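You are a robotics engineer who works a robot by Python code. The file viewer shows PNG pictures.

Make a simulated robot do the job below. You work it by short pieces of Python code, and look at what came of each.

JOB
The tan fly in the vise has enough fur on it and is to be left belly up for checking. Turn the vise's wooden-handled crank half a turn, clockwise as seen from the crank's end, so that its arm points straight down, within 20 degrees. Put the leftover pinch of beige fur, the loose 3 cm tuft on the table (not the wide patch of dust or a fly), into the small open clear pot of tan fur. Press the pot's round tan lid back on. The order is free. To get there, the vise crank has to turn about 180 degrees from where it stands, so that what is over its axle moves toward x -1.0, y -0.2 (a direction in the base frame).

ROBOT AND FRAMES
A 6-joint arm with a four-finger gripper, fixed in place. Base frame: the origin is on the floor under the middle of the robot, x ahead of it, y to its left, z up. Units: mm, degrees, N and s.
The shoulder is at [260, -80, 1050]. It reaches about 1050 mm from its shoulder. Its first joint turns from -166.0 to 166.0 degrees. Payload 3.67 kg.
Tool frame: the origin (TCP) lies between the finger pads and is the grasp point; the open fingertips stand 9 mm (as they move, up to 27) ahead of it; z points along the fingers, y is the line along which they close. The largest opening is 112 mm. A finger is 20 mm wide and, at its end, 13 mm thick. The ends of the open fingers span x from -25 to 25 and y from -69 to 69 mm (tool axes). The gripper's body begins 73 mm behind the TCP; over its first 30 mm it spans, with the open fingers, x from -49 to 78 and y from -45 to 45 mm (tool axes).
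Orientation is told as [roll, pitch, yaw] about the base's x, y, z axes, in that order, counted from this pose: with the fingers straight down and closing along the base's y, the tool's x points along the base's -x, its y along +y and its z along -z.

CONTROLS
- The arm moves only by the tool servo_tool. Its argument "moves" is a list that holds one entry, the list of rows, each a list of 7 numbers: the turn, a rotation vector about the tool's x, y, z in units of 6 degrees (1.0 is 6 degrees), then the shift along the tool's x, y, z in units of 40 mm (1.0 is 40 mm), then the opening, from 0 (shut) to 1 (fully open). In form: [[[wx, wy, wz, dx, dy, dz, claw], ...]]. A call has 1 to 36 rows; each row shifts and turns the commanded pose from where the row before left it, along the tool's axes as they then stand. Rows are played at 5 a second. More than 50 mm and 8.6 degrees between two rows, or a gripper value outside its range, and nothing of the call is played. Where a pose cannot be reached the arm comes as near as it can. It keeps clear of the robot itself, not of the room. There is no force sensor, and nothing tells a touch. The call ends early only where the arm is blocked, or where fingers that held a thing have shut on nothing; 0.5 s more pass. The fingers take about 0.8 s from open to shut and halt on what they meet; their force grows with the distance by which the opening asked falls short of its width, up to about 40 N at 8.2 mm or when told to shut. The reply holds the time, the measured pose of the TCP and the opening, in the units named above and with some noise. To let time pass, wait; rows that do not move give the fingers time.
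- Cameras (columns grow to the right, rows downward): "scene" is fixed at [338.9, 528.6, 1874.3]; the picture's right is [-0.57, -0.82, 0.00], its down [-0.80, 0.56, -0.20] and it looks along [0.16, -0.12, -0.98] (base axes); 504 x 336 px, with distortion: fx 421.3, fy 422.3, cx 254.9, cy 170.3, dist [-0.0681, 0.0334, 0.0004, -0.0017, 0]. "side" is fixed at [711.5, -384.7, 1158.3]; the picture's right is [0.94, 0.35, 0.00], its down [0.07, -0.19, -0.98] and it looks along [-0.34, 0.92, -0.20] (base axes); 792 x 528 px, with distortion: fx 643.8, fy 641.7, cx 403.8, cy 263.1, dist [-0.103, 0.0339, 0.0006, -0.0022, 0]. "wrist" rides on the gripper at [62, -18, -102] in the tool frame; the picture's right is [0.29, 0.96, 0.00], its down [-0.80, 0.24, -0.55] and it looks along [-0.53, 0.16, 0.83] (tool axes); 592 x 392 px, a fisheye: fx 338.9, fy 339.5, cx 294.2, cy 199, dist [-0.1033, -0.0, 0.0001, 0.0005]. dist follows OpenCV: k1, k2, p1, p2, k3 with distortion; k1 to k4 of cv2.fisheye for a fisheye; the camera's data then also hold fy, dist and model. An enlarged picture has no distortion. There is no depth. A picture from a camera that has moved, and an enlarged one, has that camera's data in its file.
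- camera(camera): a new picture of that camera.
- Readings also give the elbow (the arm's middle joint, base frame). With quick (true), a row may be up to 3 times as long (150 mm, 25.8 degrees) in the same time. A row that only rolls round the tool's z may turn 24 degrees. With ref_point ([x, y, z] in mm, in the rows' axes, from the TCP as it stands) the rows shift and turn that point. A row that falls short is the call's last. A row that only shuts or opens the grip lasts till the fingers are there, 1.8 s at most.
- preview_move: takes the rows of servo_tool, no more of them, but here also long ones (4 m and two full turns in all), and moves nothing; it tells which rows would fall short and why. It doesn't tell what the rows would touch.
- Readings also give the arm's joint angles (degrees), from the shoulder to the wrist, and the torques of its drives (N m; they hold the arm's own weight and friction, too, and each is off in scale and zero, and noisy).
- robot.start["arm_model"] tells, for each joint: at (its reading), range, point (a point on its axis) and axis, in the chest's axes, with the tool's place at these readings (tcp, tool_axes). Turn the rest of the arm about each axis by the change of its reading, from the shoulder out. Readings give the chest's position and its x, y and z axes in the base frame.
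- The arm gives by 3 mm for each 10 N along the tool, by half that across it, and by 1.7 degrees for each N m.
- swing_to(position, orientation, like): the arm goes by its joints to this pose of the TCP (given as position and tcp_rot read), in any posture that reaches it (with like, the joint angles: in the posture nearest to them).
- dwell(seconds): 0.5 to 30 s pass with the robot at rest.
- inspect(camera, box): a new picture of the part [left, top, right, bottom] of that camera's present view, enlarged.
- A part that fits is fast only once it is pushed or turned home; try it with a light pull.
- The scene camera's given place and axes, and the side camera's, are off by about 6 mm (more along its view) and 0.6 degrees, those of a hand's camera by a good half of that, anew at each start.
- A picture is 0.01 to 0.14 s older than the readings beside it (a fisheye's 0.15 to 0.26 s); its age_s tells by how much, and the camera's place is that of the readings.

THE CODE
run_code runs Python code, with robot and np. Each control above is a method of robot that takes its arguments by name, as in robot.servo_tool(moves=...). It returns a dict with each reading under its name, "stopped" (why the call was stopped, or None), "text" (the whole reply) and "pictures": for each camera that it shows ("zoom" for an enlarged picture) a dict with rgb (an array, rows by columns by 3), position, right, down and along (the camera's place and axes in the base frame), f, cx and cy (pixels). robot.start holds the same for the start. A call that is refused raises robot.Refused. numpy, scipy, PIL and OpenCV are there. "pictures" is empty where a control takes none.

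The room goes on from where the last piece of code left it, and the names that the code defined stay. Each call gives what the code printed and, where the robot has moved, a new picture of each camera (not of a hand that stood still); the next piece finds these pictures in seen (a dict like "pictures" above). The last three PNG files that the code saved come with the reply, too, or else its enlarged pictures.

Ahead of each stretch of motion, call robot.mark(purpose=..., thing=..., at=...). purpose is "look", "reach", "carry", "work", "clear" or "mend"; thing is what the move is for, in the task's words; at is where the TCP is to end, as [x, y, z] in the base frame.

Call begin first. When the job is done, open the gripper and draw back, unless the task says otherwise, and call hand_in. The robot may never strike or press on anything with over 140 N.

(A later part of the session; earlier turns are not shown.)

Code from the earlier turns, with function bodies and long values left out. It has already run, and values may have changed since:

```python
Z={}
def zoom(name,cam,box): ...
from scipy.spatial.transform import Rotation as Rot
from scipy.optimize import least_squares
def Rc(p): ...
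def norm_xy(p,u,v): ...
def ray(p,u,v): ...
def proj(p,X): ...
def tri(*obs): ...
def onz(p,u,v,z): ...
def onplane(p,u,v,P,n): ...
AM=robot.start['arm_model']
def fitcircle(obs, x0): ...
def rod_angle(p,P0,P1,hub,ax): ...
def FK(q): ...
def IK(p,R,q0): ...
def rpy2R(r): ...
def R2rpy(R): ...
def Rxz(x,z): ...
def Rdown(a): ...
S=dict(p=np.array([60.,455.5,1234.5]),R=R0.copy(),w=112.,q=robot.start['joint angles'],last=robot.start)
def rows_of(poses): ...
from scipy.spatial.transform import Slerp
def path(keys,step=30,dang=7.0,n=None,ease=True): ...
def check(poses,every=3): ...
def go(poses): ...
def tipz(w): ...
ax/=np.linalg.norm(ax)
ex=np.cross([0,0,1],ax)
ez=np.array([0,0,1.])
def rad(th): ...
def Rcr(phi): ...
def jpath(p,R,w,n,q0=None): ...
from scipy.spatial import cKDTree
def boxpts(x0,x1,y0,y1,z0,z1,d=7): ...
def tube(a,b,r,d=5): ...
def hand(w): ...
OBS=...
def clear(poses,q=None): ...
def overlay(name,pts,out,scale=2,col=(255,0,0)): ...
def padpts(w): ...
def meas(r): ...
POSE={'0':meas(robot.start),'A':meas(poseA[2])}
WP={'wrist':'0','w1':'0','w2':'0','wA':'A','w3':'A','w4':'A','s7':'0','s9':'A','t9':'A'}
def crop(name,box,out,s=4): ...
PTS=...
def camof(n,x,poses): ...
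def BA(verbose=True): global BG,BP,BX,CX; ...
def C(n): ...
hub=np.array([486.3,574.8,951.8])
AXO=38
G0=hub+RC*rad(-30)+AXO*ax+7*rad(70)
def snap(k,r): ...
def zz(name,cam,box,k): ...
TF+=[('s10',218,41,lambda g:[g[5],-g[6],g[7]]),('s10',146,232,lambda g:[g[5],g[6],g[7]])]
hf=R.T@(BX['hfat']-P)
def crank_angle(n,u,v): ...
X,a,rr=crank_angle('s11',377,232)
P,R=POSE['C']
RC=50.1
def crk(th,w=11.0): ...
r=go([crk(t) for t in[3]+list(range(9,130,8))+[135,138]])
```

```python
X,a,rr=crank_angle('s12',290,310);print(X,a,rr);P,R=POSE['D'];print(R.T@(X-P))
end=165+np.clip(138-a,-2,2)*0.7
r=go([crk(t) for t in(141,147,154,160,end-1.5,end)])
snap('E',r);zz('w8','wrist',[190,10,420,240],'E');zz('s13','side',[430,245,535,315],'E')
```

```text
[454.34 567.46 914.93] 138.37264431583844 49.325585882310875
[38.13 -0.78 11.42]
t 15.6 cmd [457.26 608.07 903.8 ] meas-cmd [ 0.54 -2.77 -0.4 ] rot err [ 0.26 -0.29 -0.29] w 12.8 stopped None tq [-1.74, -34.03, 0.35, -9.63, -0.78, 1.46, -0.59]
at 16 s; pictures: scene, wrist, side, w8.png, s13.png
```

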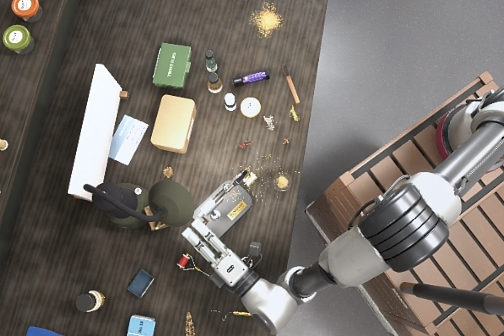

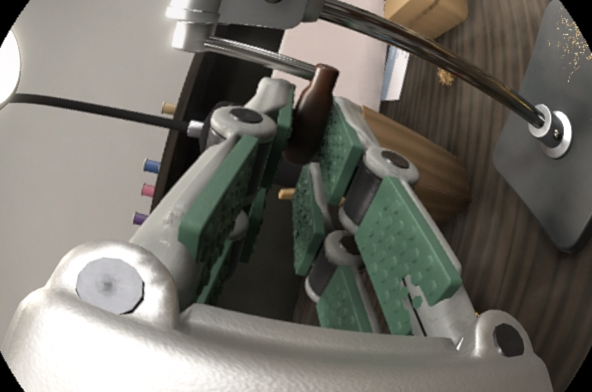

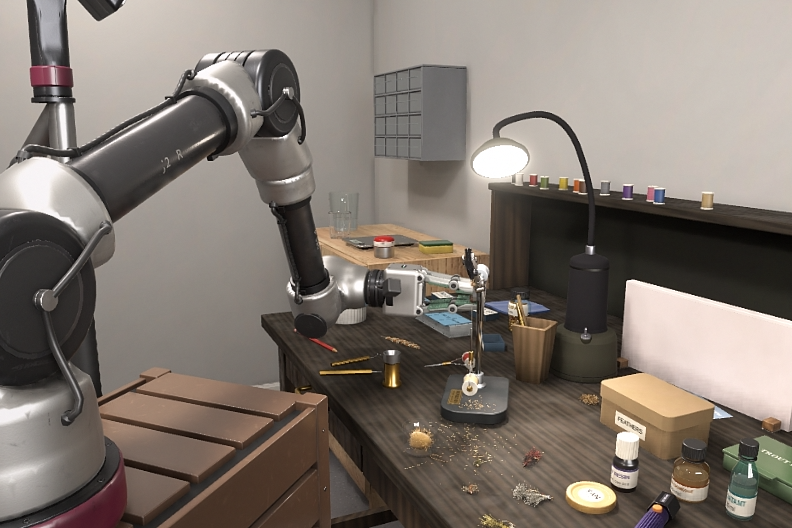

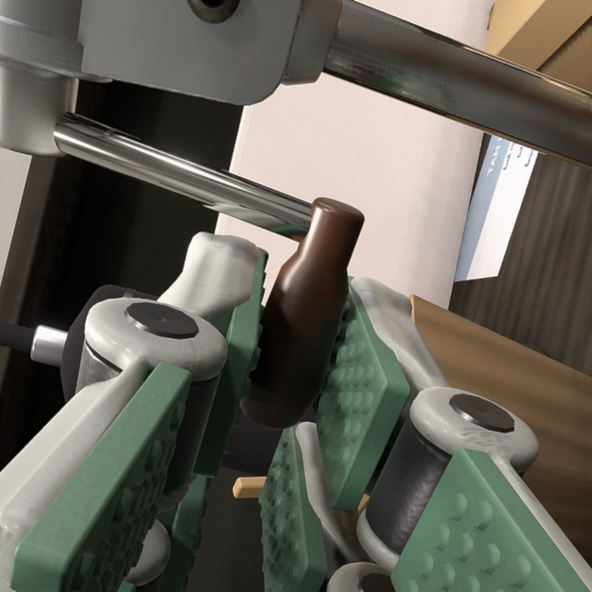

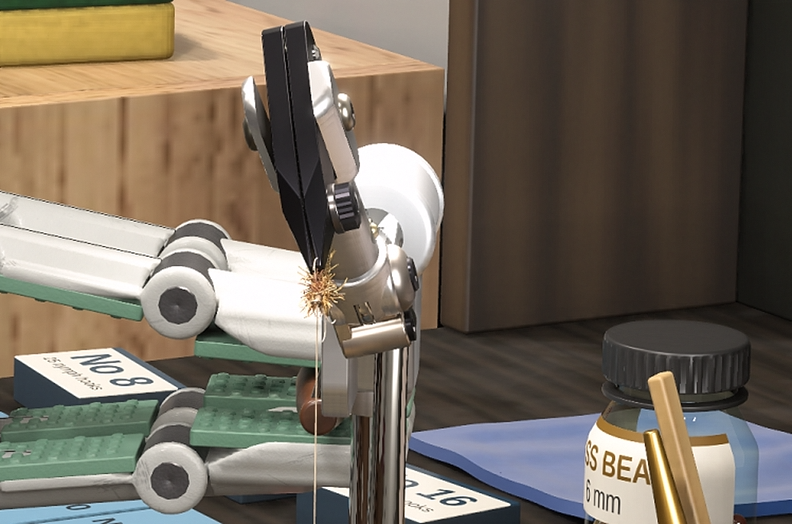

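```python
print(crank_angle('s13',319,417))
zz('t10','scene',[147,158,189,186],'E');zz('s14','side',[566,384,614,416],'E');zz('w9','wrist',[415,50,475,105],'E')
```

```text
(array([474.46, 571.18, 903.71]), np.float64(165.65628521660392), np.float64(49.638150508459994))
at 16 s; pictures: t10.png, s14.png, w9.png
```

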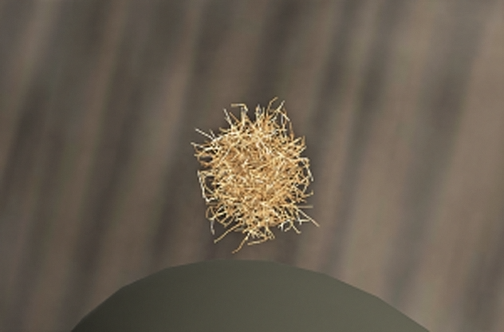

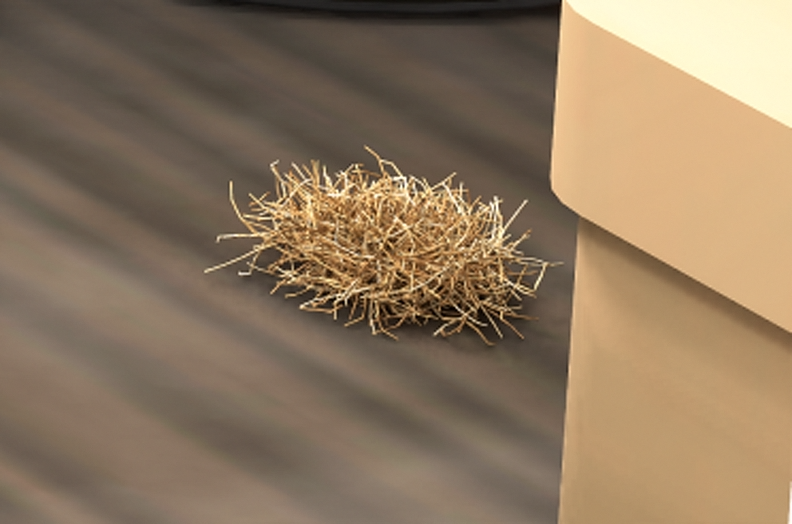

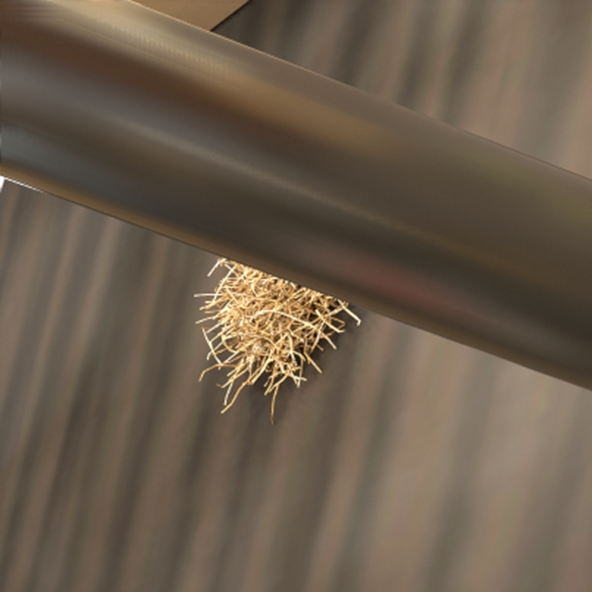

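```python
print('tuft',*tri((C('t10'),256,174),(C('s14'),388,250)),*tri((C('t10'),256,174),(C('s14'),388,250),(C('w9'),277,290)))
def hcircle(obs,x0,fixz=None):
    obs=[(C(p) if isinstance(p,str) else p,u,v) for p,u,v in obs]
    def res(x):
        z=x[2] if fixz is None else fixz
        return [np.linalg.norm(onz(p,u,v,z)[:2]-x[:2])-x[3] for p,u,v in obs]
    s=least_squares(res,x0);return s.x,s.fun.round(1)
print('pot rim',*hcircle([('s5',217,170),('s5',456,170),('s5',337,117),('s5',260,128),('s5',415,130),('t8',176,162),('t8',319,160),('t8',248,90),('t8',248,232)],[462,357,785,24]))
for z in(748,750,752): print('pot base',z,*hcircle([('s5',222,312),('s5',447,314),('s5',335,368),('s5',262,354),('s5',408,355)],[462,357,750,23],z))
zz('s15','side',[555,470,627,518],'E');zz('t11','scene',[226,91,274,123],'E');zz('s16','side',[382,412,457,462],'E')
```

```text
tuft [662.73 595.17 754.39] [0.14 0.14] [662.82 594.98 755.17] [0.46 0.61 0.77]
pot rim [462.33 358.82 783.42  24.94] [-0.4 -0.1 -0.2 -0.1  0.4 -0.2  0.2  0.   0.4]
pot base 748 [460.16 364.96 750.    23.59] [-0.   0.1  0.1  0.  -0.2]
pot base 750 [461.39 361.32 750.    23.48] [-0.   0.1  0.1  0.  -0.2]
pot base 752 [462.61 357.68 749.99  23.36] [-0.   0.1  0.1  0.  -0.2]
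at 16 s; pictures: s15.png, t11.png, s16.png
```

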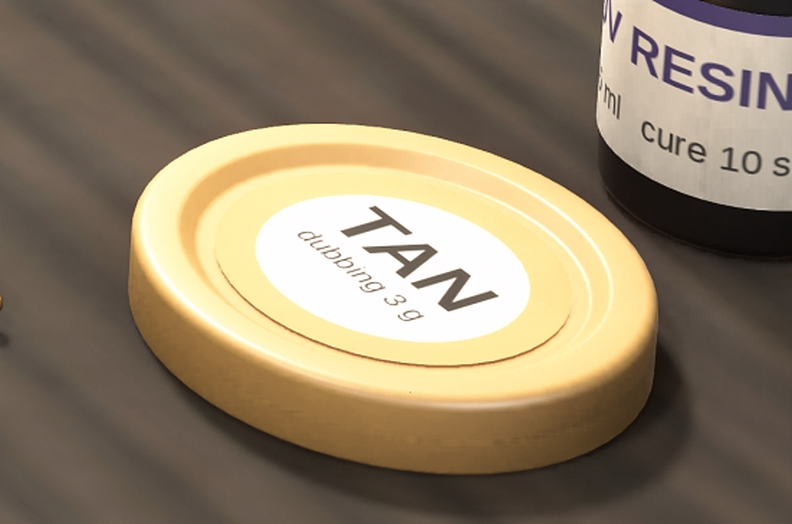

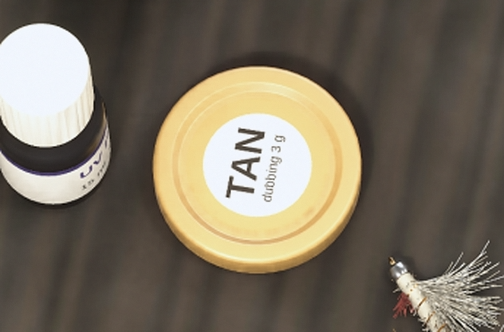

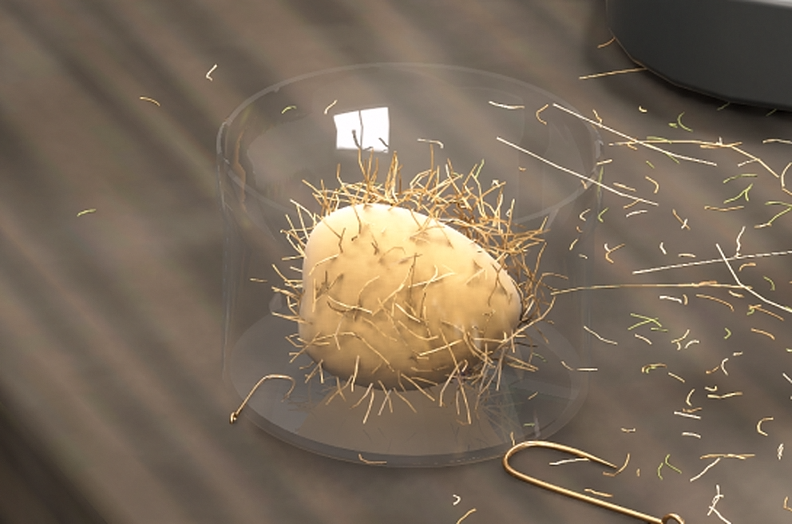

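```python
print('lid label',*tri((C('s15'),393,269),(C('t11'),257.5,165)))
for z in(750,751,752): print('lid base',z,*hcircle([('s15',130,300),('s15',200,402),('s15',300,448),('s15',440,475),('s15',580,452),('s15',650,392)],[688,306,750,26],z))
print('lid top',*hcircle([('s15',134,218),('s15',200,142),('s15',320,123),('s15',500,160),('s15',620,232),('s15',659,315),('t11',152,168),('t11',257,66),('t11',362,165)],[688,306,760,26]))
TUFT=np.array([662.8,595.1,755.]);POT=np.array([462.3,358.7,783.4])
off=np.array([4.2,1.5,1.])
OBS={k:v+off for k,v in OBS.items()};TR={k:cKDTree(v) for k,v in OBS.items()}
Pe,Re=S['p'].copy(),S['R'].copy()
Rt=Rdown(-38)
def mix(A,B,t): return Slerp([0,1],Rot.from_matrix([A,B]))(t).as_matrix()
back=Pe+48*rad(88)
ks=[(back,Re,34),([395,545,945],mix(Re,Rt,.12),40),([420,455,1010],mix(Re,Rt,.38),44),([505,400,1040],mix(Re,Rt,.65),44),([610,430,985],mix(Re,Rt,.9),44),([660,530,895],Rt,44),([662.8,595.1,822],Rt,44)]
P2=path(ks,step=35,dang=7.5);print(len(P2))
clear(P2[4:]);check(P2)
clear([(np.r_[TUFT[:2],779],Rt,44)],IK(*P2[-1][:2],[-60,50,0,60,0,70,0])[0])
```

```text
lid label [687.75 304.69 757.66] [0.17 0.17]
lid base 750 [687.18 305.14 754.15  27.99] [-0.3  0.4 -0.  -0.  -0.4  0.3]
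lid base 751 [687.24 303.45 753.5   27.92] [-0.3  0.4 -0.  -0.  -0.4  0.3]
lid base 752 [687.3  301.77 725.12  27.85] [-0.3  0.4 -0.  -0.  -0.4  0.3]
lid top [687.42 305.   758.38  28.35] [-0.4  0.4  0.3 -0.5 -0.3 -0.   0.3  0.4 -0.1]
23
{'lamp': (28, 17, 'arm'), 'neck': (55, 18, 'arm'), 'col': (26, 18, 'hand'), 'cup': (52, 18, 'hand'), 'vise': (15, 7, 'hand'), 'box': (17, 16, 'hand')}
0 [442. 607. 904.] [-94.  62.   0.  94. -95.  85.  66.] 0.0 elbow [ 233.  313. 1211.] wrist [210. 564. 912.]
3 [396. 555. 937.] [-99.  50.   0. 109. -90.  79.  65.] 0.0 elbow [ 206.  267. 1291.] wrist [169. 501. 980.]
6 [411. 472. 999.] [-95.  27.   0. 128. -88.  58.  52.] 0.0 elbow [ 238.  148. 1409.] wrist [ 217.  406. 1115.]
9 [ 468.  411. 1034.] [-84.  12.   0. 132. -71.  37.  17.] 0.0 elbow [ 273.   47. 1456.] wrist [ 327.  350. 1214.]
12 [ 557.  408. 1023.] [-71.  18.   0. 113. -25.  36. -44.] 0.0 elbow [ 315.   80. 1441.] wrist [ 481.  369. 1244.]
15 [627. 448. 965.] [-63.  35.   0.  89.  -5.  50. -74.] 0.0 elbow [ 387.  166. 1373.] wrist [ 603.  434. 1200.]
18 [660. 525. 900.] [-62.  54.   0.  63.  -0.  63. -80.] 0.0 elbow [ 431.  243. 1268.] wrist [ 658.  524. 1136.]
21 [663. 587. 831.] [-64.  69.   0.  41.   0.  69. -78.] 0.0 elbow [ 440.  289. 1163.] wrist [ 663.  587. 1068.]
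22 [663. 595. 822.] [-64.  72.   0.  38.   0.  71. -78.] 0.0 elbow [ 440.  294. 1145.] wrist [ 663.  595. 1059.]
every row is in reach
{'lamp': (49, 0, 'arm'), 'neck': (58, 0, 'arm'), 'col': (9, 0, 'hand'), 'cup': (27, 0, 'hand'), 'vise': (27, 0, 'arm'), 'box': (27, 0, 'hand')}
at 16 s; pictures: scene, wrist, side
```

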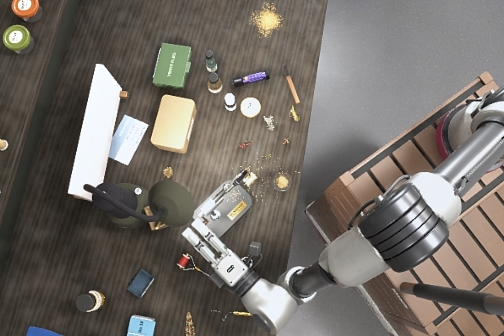

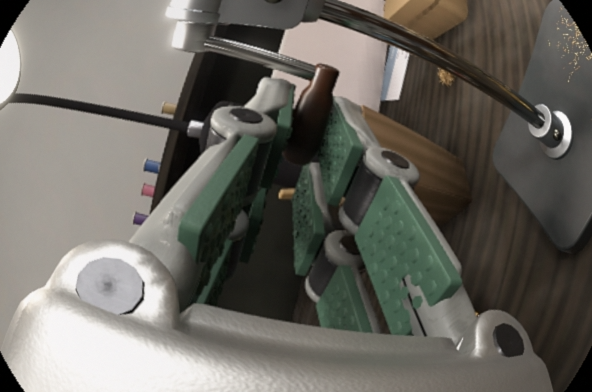

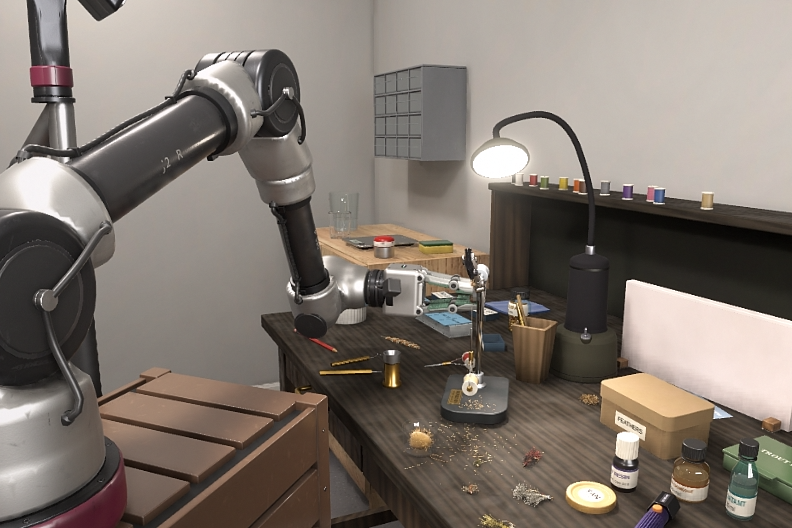

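```python
zz('s17','side',[170,20,470,350],'E');zz('t12','scene',[220,170,470,336],'E')
def FKaxes(q):
    R=np.eye(3);out=[]
    for i in range(7):
        a=np.array(AM['axis'][i]);out.append(R@a)
        if np.linalg.norm(a)>.5: R=R@Rot.from_rotvec(a/np.linalg.norm(a)*np.radians(q[i]-AM['at'][i])).as_matrix()
    return np.array(out)
q=IK(*POSE['E'],S['q'])[0];J=FK(q)[2];A=FKaxes(q);print(J[5],A[5])
pts=[J[5]+A[5]*s for s in range(-60,101,20)]+[J[3]+A[3]*s for s in range(-100,101,20)]
overlay('s17',pts,'s17.png',2);overlay('t12',pts,'t12.png',2)
```

```text
[225.14 563.44 910.39] [ 0.15 -0.9  -0.4 ]
at 16 s; pictures: s17.png, t12.png
```

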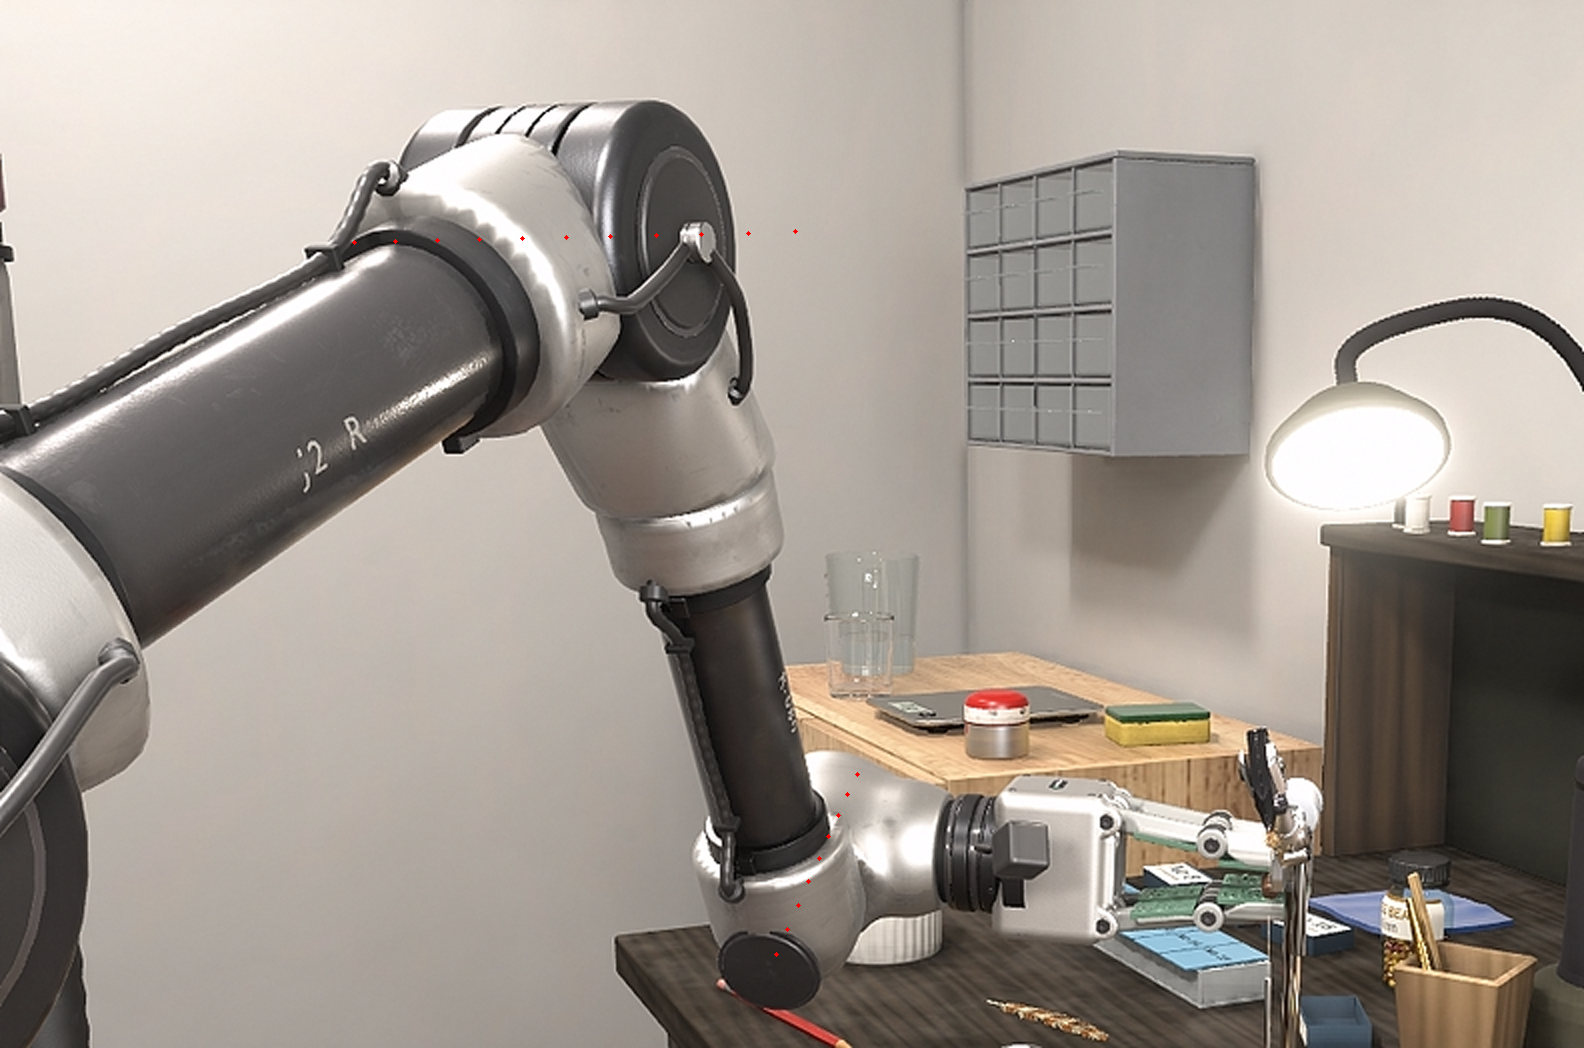

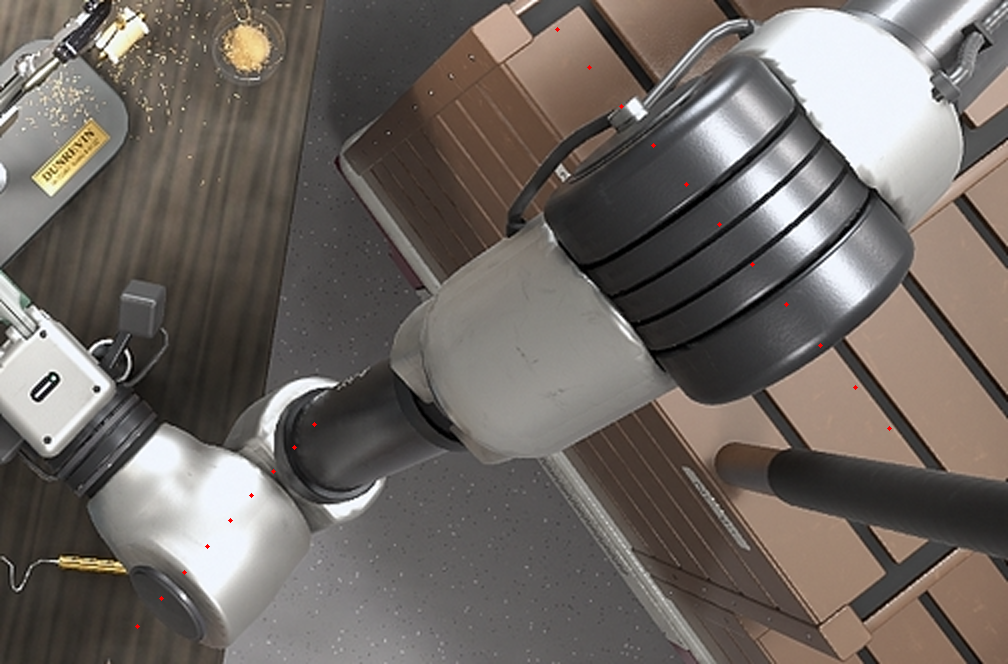

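```python
BODY=np.vstack([boxpts(-31,31,-38,38,-140,-70),boxpts(-50,-30,-24,24,-135,-80),boxpts(30,82,-38,2,-135,-85),tube([0,0,-140],[0,0,-175],38,8),tube([0,0,-175],[0,0,-236],45,8)])
def armpts(q):
    J=FK(q)[2];A=FKaxes(q)
    return np.vstack([tube(J[5]-44*A[5],J[5]+95*A[5],47,10),tube(J[5]+95*A[5],J[5]+110*A[5],35,8),tube(J[4],J[5]+69*A[5],44,12),tube(J[3],J[4],58,14),tube(J[3]-68*A[3],J[3]+68*A[3],65,14)])
OBS['vise']=np.vstack([tube(hub+6*ax,hub-80*ax,15),tube(hub-80*ax,hub-140*ax,14),tube(hub-80*ax+25*rad(15),hub-125*ax+25*rad(15),20),tube([491,553,750],[491,553,950],8),tube([510,430,775],[510,430,940],20),tube([496,521,750],[496,521,771],78),tube(hub+50*rad(165),hub+50*rad(165)+34*ax,7)])
TR={k:cKDTree(v) for k,v in OBS.items()}
def clear(poses,q=None,lim=70):
    q=S['q'] if q is None else q;best={}
    for i,(P,Q,w) in enumerate(poses):
        q,e=IK(P,Q,q)
        H=hand(w)@Q.T+P;A=armpts(q)
        for k,t in TR.items():
            for part,X in(('hand',H),('arm',A)):
                d=t.query(X,distance_upper_bound=lim)[0].min()
                if d<best.get(k+'/'+part,(1e9,))[0]: best[k+'/'+part]=(round(float(d)),i)
    print(best);return q
qt=np.array([-64,72,0,38,0,71,-78.])
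for z in(778,800,820,840,860):
    print(z,end=' ');clear([(np.r_[TUFT[:2],z],Rt,42)],qt)
for P in([645,560,810],[625,520,830],[610,470,860],[620,470,860],[640,540,840],[650,570,820]):
    print(P,end=' ');clear([(np.array(P,float),Rt,42)],qt)
```

```text
778 {'lamp/arm': (52, 0), 'neck/arm': (52, 0), 'col/hand': (23, 0), 'col/arm': (41, 0), 'cup/hand': (28, 0), 'vise/hand': (58, 0), 'vise/arm': (42, 0), 'box/hand': (27, 0)}
800 {'lamp/arm': (36, 0), 'neck/arm': (51, 0), 'col/hand': (23, 0), 'col/arm': (56, 0), 'cup/hand': (42, 0), 'vise/hand': (62, 0), 'vise/arm': (58, 0), 'box/hand': (27, 0)}
820 {'lamp/arm': (22, 0), 'neck/arm': (45, 0), 'col/hand': (26, 0), 'cup/hand': (52, 0), 'vise/hand': (66, 0), 'box/hand': (29, 0)}
840 {'lamp/arm': (8, 0), 'neck/arm': (40, 0), 'col/hand': (28, 0), 'cup/hand': (52, 0), 'box/hand': (29, 0)}
860 {'lamp/arm': (1, 0), 'neck/arm': (33, 0), 'col/hand': (30, 0), 'cup/hand': (52, 0), 'box/hand': (35, 0)}
[645, 560, 810] {'lamp/arm': (31, 0), 'col/hand': (53, 0), 'cup/hand': (55, 0), 'vise/hand': (35, 0), 'vise/arm': (66, 0), 'box/hand': (22, 0)}
[625, 520, 830] {'lamp/arm': (29, 0), 'vise/hand': (34, 0), 'vise/arm': (57, 0), 'box/hand': (10, 0)}
[610, 470, 860] {'lamp/arm': (31, 0), 'vise/hand': (37, 0), 'vise/arm': (60, 0), 'box/hand': (49, 0)}
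[620, 470, 860] {'lamp/arm': (34, 0), 'vise/hand': (47, 0), 'vise/arm': (63, 0), 'box/hand': (43, 0)}
[640, 540, 840] {'lamp/arm': (15, 0), 'neck/arm': (62, 0), 'cup/hand': (67, 0), 'vise/hand': (49, 0), 'box/hand': (13, 0)}
[650, 570, 820] {'lamp/arm': (22, 0), 'neck/arm': (68, 0), 'col/hand': (45, 0), 'cup/hand': (56, 0), 'vise/hand': (46, 0), 'box/hand': (21, 0)}
at 16 s; pictures: none, as the robot has not moved
```

```python
def lean(R,deg,az=-30):
    d=np.array([np.cos(np.radians(az)),np.sin(np.radians(az)),0])
    return Rot.from_rotvec(np.cross(ez,d)*np.radians(deg)).as_matrix()@R
RL=lean(Rt,15)
WT=42
ks=[([392,555,935],mix(Re,RL,.08),WT),([415,455,1000],mix(Re,RL,.33),WT),([505,385,1025],mix(Re,RL,.6),WT),([615,425,975],mix(Re,RL,.86),WT),([652,510,905],RL,WT),([658,580,862],RL,WT),([661.5,595,830],lean(Rt,10),WT),([662.8,595.1,803],lean(Rt,3),WT)]
sv=dict(S)
Pb=[(Pe,Re,28)]+[(Pe+d*rad(88),Re,w) for d,w in((6,32),(24,36),(48,WT))]
S.update(p=Pb[-1][0],w=WT);P2=path(ks,step=35,dang=7.5);S.update(sv)
print(len(P2));clear(P2);check(Pb+P2)
```

```text
23
{'vise/hand': (27, 8), 'stacker/hand': (65, 0), 'box/hand': (27, 22), 'lamp/arm': (36, 21), 'col/hand': (23, 22), 'cup/hand': (47, 20), 'neck/arm': (43, 21), 'col/arm': (60, 22), 'vise/arm': (65, 22)}
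0 [457. 608. 904.] [-92.  62.   0.  94. -97.  85.  66.] 0.0 elbow [ 243.  313. 1211.] wrist [225. 565. 912.]
3 [410. 599. 905.] [-97.  62.   0.  95. -92.  87.  67.] 0.0 elbow [ 211.  309. 1216.] wrist [178. 556. 914.]
6 [392. 544. 942.] [-99.  48.   0. 112. -91.  77.  67.] 0.0 elbow [ 206.  256. 1306.] wrist [169. 484. 991.]
9 [412. 461. 997.] [-94.  24.   0. 132. -94.  54.  59.] 0.0 elbow [ 246.  131. 1419.] wrist [ 226.  381. 1118.]
12 [ 473.  395. 1022.] [-78.   9.   0. 139. -88.  27.  33.] 0.0 elbow [ 282.   24. 1462.] wrist [ 346.  310. 1203.]
15 [ 561.  397. 1009.] [-67.  17.   0. 116. -11.  26. -57.] 0.0 elbow [ 323.   65. 1445.] wrist [ 509.  324. 1228.]
18 [629. 443. 958.] [-57.  35.   0.  88.  12.  50. -89.] 0.0 elbow [ 410.  154. 1373.] wrist [ 644.  394. 1189.]
21 [653. 523. 897.] [-57.  55.   0.  59.  16.  68. -91.] 0.0 elbow [ 460.  232. 1259.] wrist [ 706.  492. 1126.]
24 [661. 595. 833.] [-61.  72.   0.  34.  11.  74. -84.] 0.0 elbow [ 461.  283. 1144.] wrist [ 699.  573. 1066.]
26 [663. 595. 803.] [-63.  73.   0.  37.   3.  70. -80.] 0.0 elbow [ 447.  293. 1133.] wrist [ 673.  589. 1039.]
every row is in reach
at 16 s; pictures: scene, wrist, side
```

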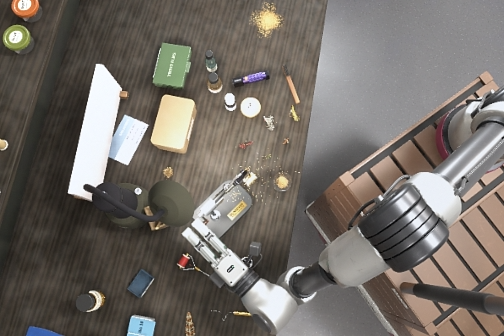

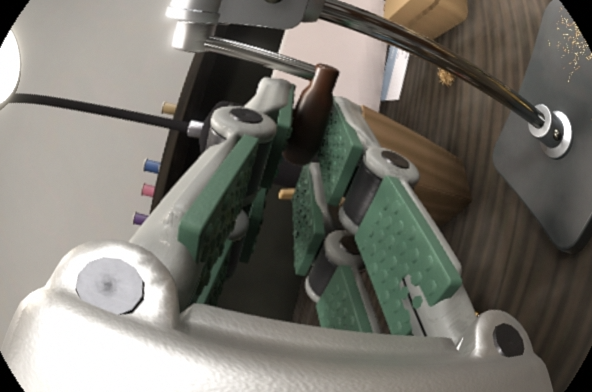

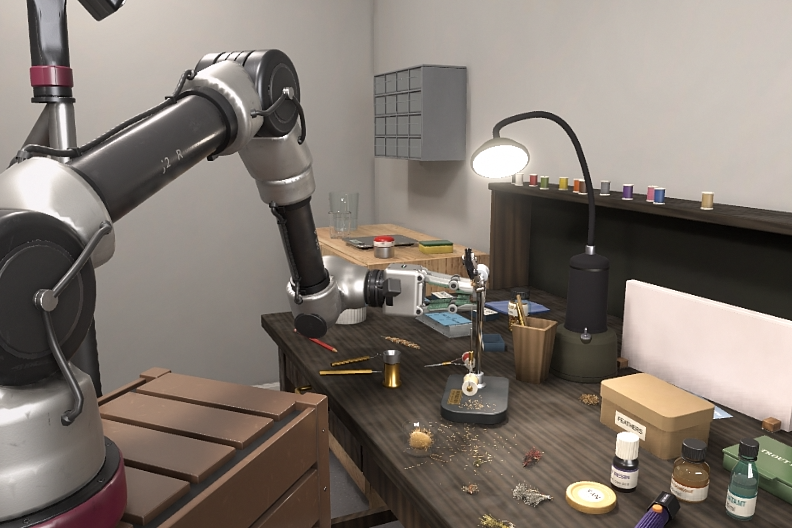

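```python
robot.mark(purpose='clear',thing="the vise's wooden-handled crank",at=Pb[-1][0].round(1).tolist())
r=go(Pb);snap('F',r);zz('s18','side',[430,245,535,315],'F');zz('w10','wrist',[190,0,420,200],'F')
```

```text
t 17.5 cmd [410.09 599.34 905.47] meas-cmd [ 2.31 -1.04 -1.07] rot err [-0.07 -0.15 -0.09] w 42.1 stopped None tq [-2.54, -34.83, 0.76, -9.57, -0.59, 2.07, -0.76]
at 18 s; pictures: scene, wrist, side, s18.png, w10.png
```

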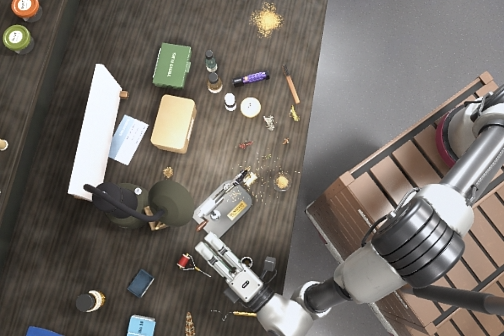

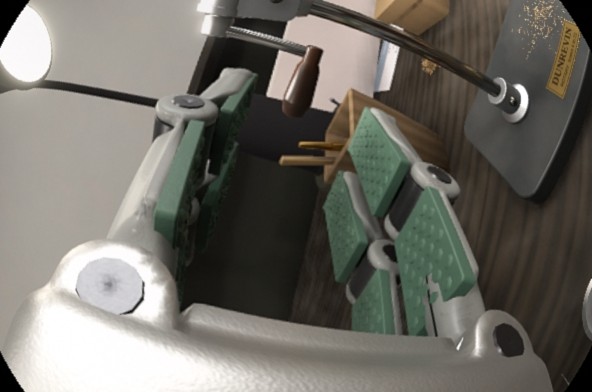

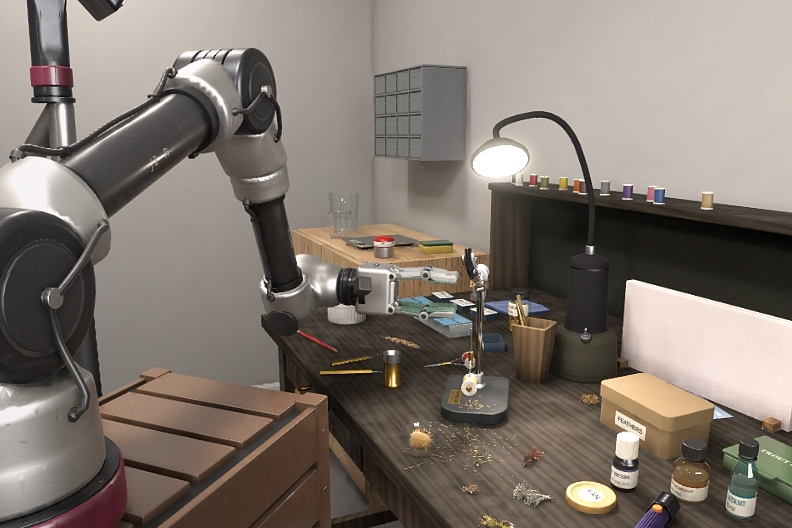

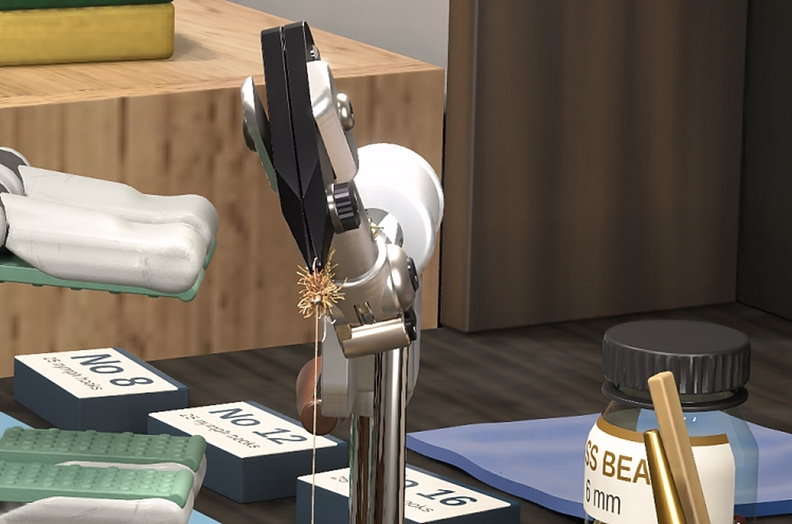

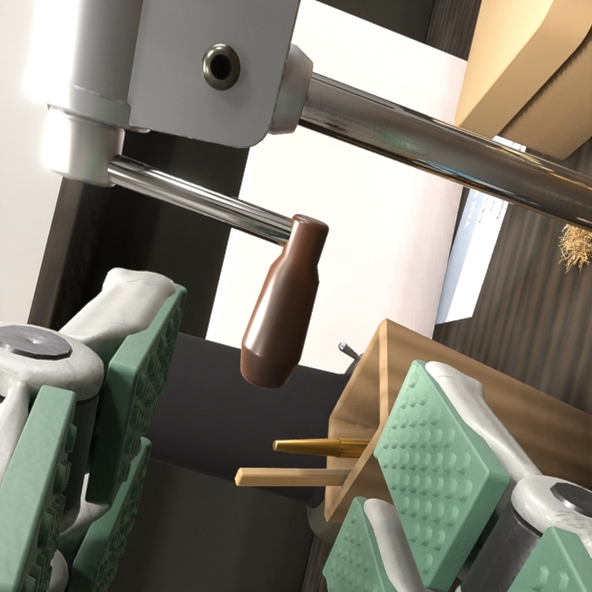

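```python
robot.mark(purpose='reach',thing='the leftover pinch of beige fur',at=[662.8,595.1,778])
Pa=path(ks[:5],step=35,dang=7.0);clear(Pa)
r=go(Pa);snap('G',r)
zz('t13','scene',[100,70,340,250],'G')
q=IK(*POSE['G'],S['q'])[0];print(q,S['q'])
overlay('t13',armpts(q)[::4],'t13.png',2)
```

```text
{'vise/hand': (27, 8), 'stacker/hand': (65, 0), 'box/hand': (59, 18)}
t 22.1 cmd [652. 510. 905.] meas-cmd [ 0.5 -1.2 -1.2] rot err [-0.31 -0.45  0.07] w 42.1 stopped None tq [-1.96, -37.09, 1.03, -13.43, -0.76, 0.42, -0.73]
[-56.91  52.91   0.    62.42  15.78  66.41 -91.71] [-57.0, 52.2, 0.0, 63.2, 15.8, 66.2, -91.7]
at 22 s; pictures: scene, wrist, side, t13.png
```

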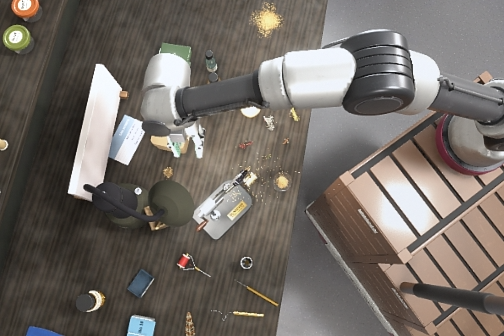

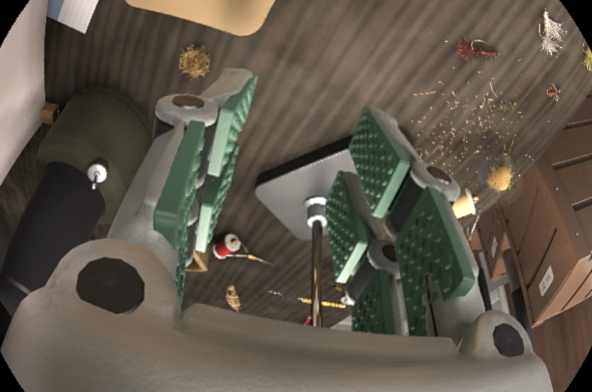

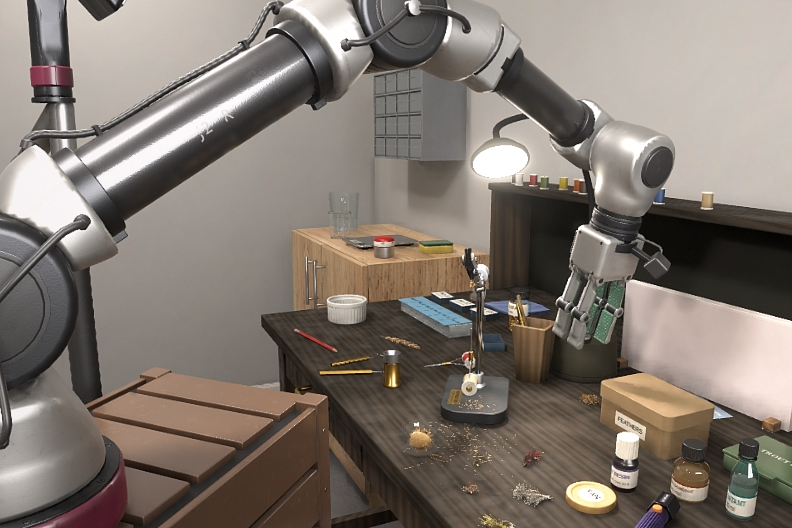

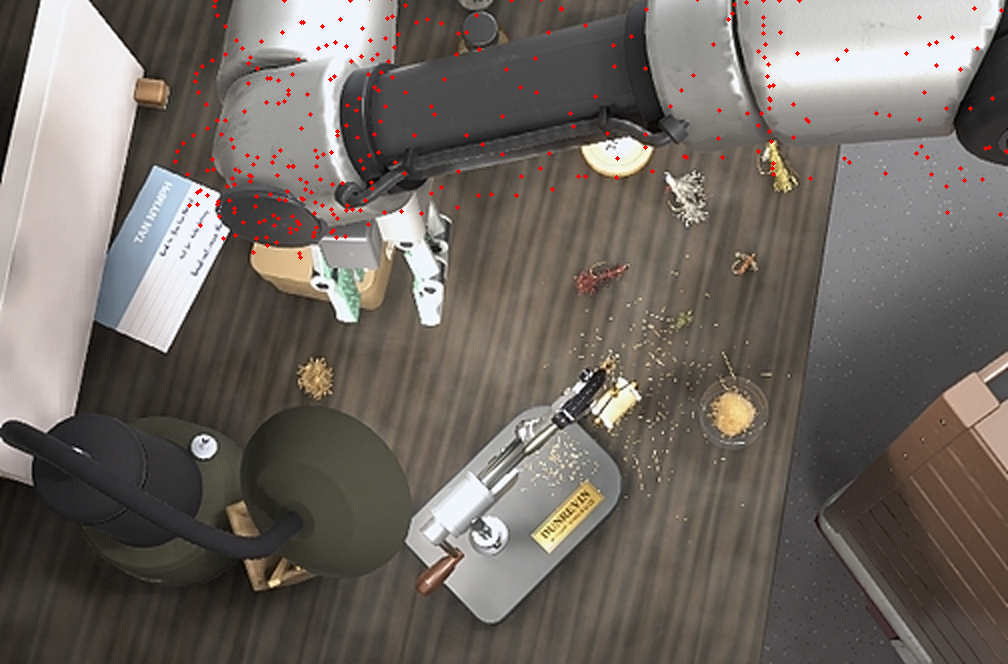

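```python
Z['wG']=seen['wrist'];WP['wG']='G'
zz('w11','wrist',[160,28,230,98],'G')
Pa=path(ks[5:],step=22,dang=5);clear(Pa)
r=go(Pa);snap('H',r)
zz('w12','wrist',[220,50,400,230],'H');zz('s19','side',[530,335,650,415],'H')
```

```text
{'box/hand': (27, 8), 'lamp/arm': (36, 6), 'cup/hand': (47, 5), 'col/hand': (23, 8), 'neck/arm': (44, 6), 'vise/hand': (62, 8), 'col/arm': (60, 8), 'vise/arm': (65, 8)}
t 24.3 cmd [662.8 595.1 803. ] meas-cmd [ 0.5 -0.9  1.1] rot err [-0.31 -0.1  -0.28] w 42.1 stopped None tq [-2.06, -41.49, 0.46, -14.53, -1.16, 0.18, -0.77]
at 24 s; pictures: scene, wrist, side, w11.png, w12.png, s19.png
```

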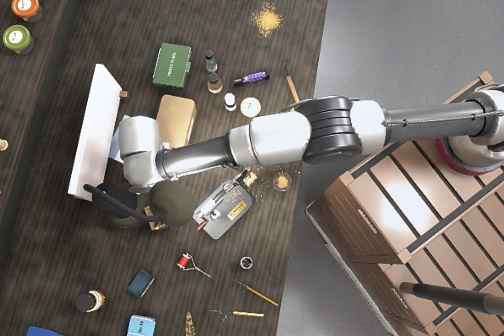

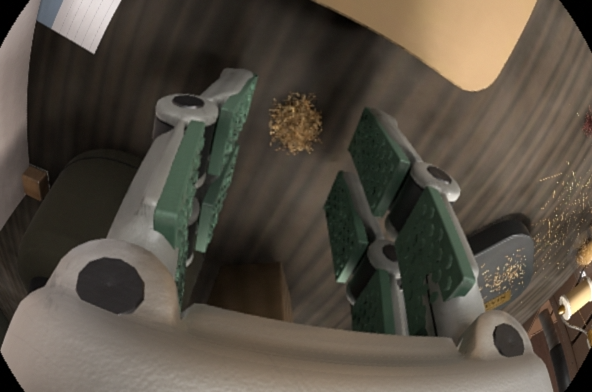

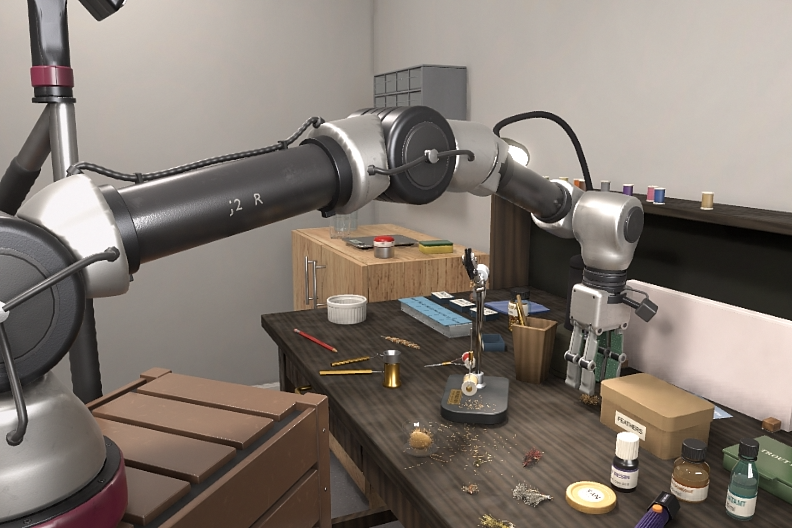

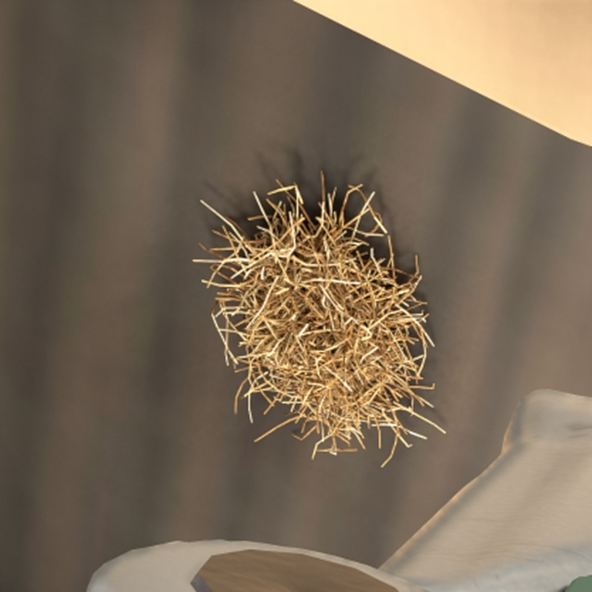

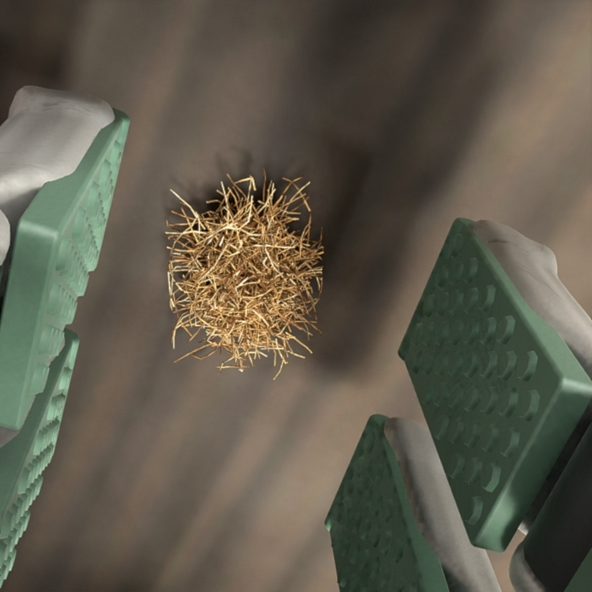

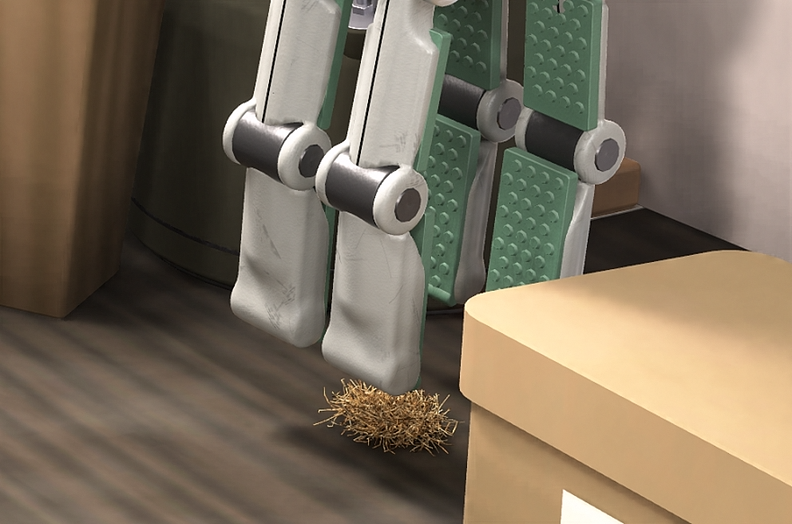

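```python
PTS['tuft']=[('t10',256,174),('s14',388,250),('w11',320,322),('w12',246,275)]
TF+=[('s19',408,205,lambda g:[g[8],g[9]+2.7,g[10]-.3]),('s19',607,155,lambda g:[g[8],-g[9]-2.7,g[10]-.3])]
BA(False);print('tuft',BX['tuft'],tri(*[(C(n),u,v) for n,u,v in PTS['tuft']]),'tcp',BP['H'][0])
for n,(u,v,rr_) in dict(w12=(246,275,108),w11=(320,322,160),t10=(256,174,80)).items():
    im=Z[n]['rgb'].astype(int);m=(im[...,0]-im[...,2]>55);vv,uu=np.nonzero(m);k=np.hypot(uu-u,vv-v)<rr_
    c=C(n);D=np.c_[(uu[k]-c['cx'])/c['f'],(vv[k]-c['cy'])/c['f'],np.ones(k.sum())]@Rc(c).T
    X=c['position']+D*((755-c['position'][2])/D[:,2:]);w,V=np.linalg.eigh(np.cov(X[:,:2].T))
    print(n,X.mean(0),4*np.sqrt(w),np.degrees(np.arctan(V[1,1]/V[0,1])))
Z['wH']=seen['wrist'];WP['wH']='H'
print('card corner',*tri((C('wH'),95,53),(C('t7'),62,267),(C('wG'),84,33)))
```

```text
cams [[ 0.41 -0.48  2.07  0.07 -0.22  0.09]
 [-0.27  0.43  2.2   0.12 -0.03 -0.11]
 [-6.95  2.14  6.38  0.05 -0.13 -0.08]] g [  24.76    5.33   19.34   26.46   43.95   26.51   27.86  -77.76   26.78   31.82  -22.15   33.25 -105.94    1.73] poses [[ 0.26  0.01  0.22  0.   -0.13 -0.03]
 [-0.38 -0.12 -0.45 -0.01  0.08 -0.04]
 [-0.18 -0.13  0.1   0.    0.   -0.01]
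 [ 0.    0.    0.   -0.   -0.   -0.  ]
 [ 0.    0.   -0.   -0.    0.   -0.  ]
 [ 0.   -0.   -0.    0.   -0.   -0.  ]
 [ 0.    0.    0.   -0.   -0.    0.  ]
 [-0.2   0.15  0.13  0.02  0.02  0.01]
 [ 0.52  0.1  -0.12  0.    0.02  0.03]]
tuft [662.03 594.12 754.73] (array([662.02, 594.12, 754.76]), array([0.23, 0.55, 0.31, 0.33])) tcp [663.82 594.3  803.98]
w12 [661.96 594.32 755.  ] [21.83 27.93] -23.26792413581101
w11 [661.8  593.63 755.  ] [23.69 28.98] -31.23345608878374
t10 [662.15 594.17 755.  ] [21.73 26.61] -22.203220570569194
card corner [744.66 675.82 748.22] [1.17 1.15 0.31]
at 24 s; pictures: none, as the robot has not moved
```

```python
S['p']=BP['H'][0].copy()*.8+S['p']*.2
Rg=Rdown(-28);GT=np.array([662.0,594.1,778.2])
Pa=path([(GT,Rg,38)],step=10,dang=3.5);clear(Pa)
robot.mark(purpose='reach',thing='the leftover pinch of beige fur',at=GT.tolist())
r=go(Pa+[(GT,Rg,22),(GT,Rg,11)]);snap('I',r)
zz('w13','wrist',[220,70,400,250],'I');zz('s20','side',[530,345,650,425],'I')
```

```text
{'lamp/arm': (40, 0), 'neck/arm': (48, 0), 'col/hand': (22, 4), 'col/arm': (42, 4), 'cup/hand': (27, 4), 'vise/hand': (59, 4), 'vise/arm': (42, 4), 'box/hand': (21, 3)}
t 27.0 cmd [662.  594.1 778.2] meas-cmd [ 0.5 -0.9 -0.5] rot err [ 0.13 -0.18 -0.1 ] w 12.7 stopped None tq [-1.95, -41.17, 0.55, -14.74, -1.14, 0.16, -0.66]
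at 27 s; pictures: scene, wrist, side, w13.png, s20.png
```

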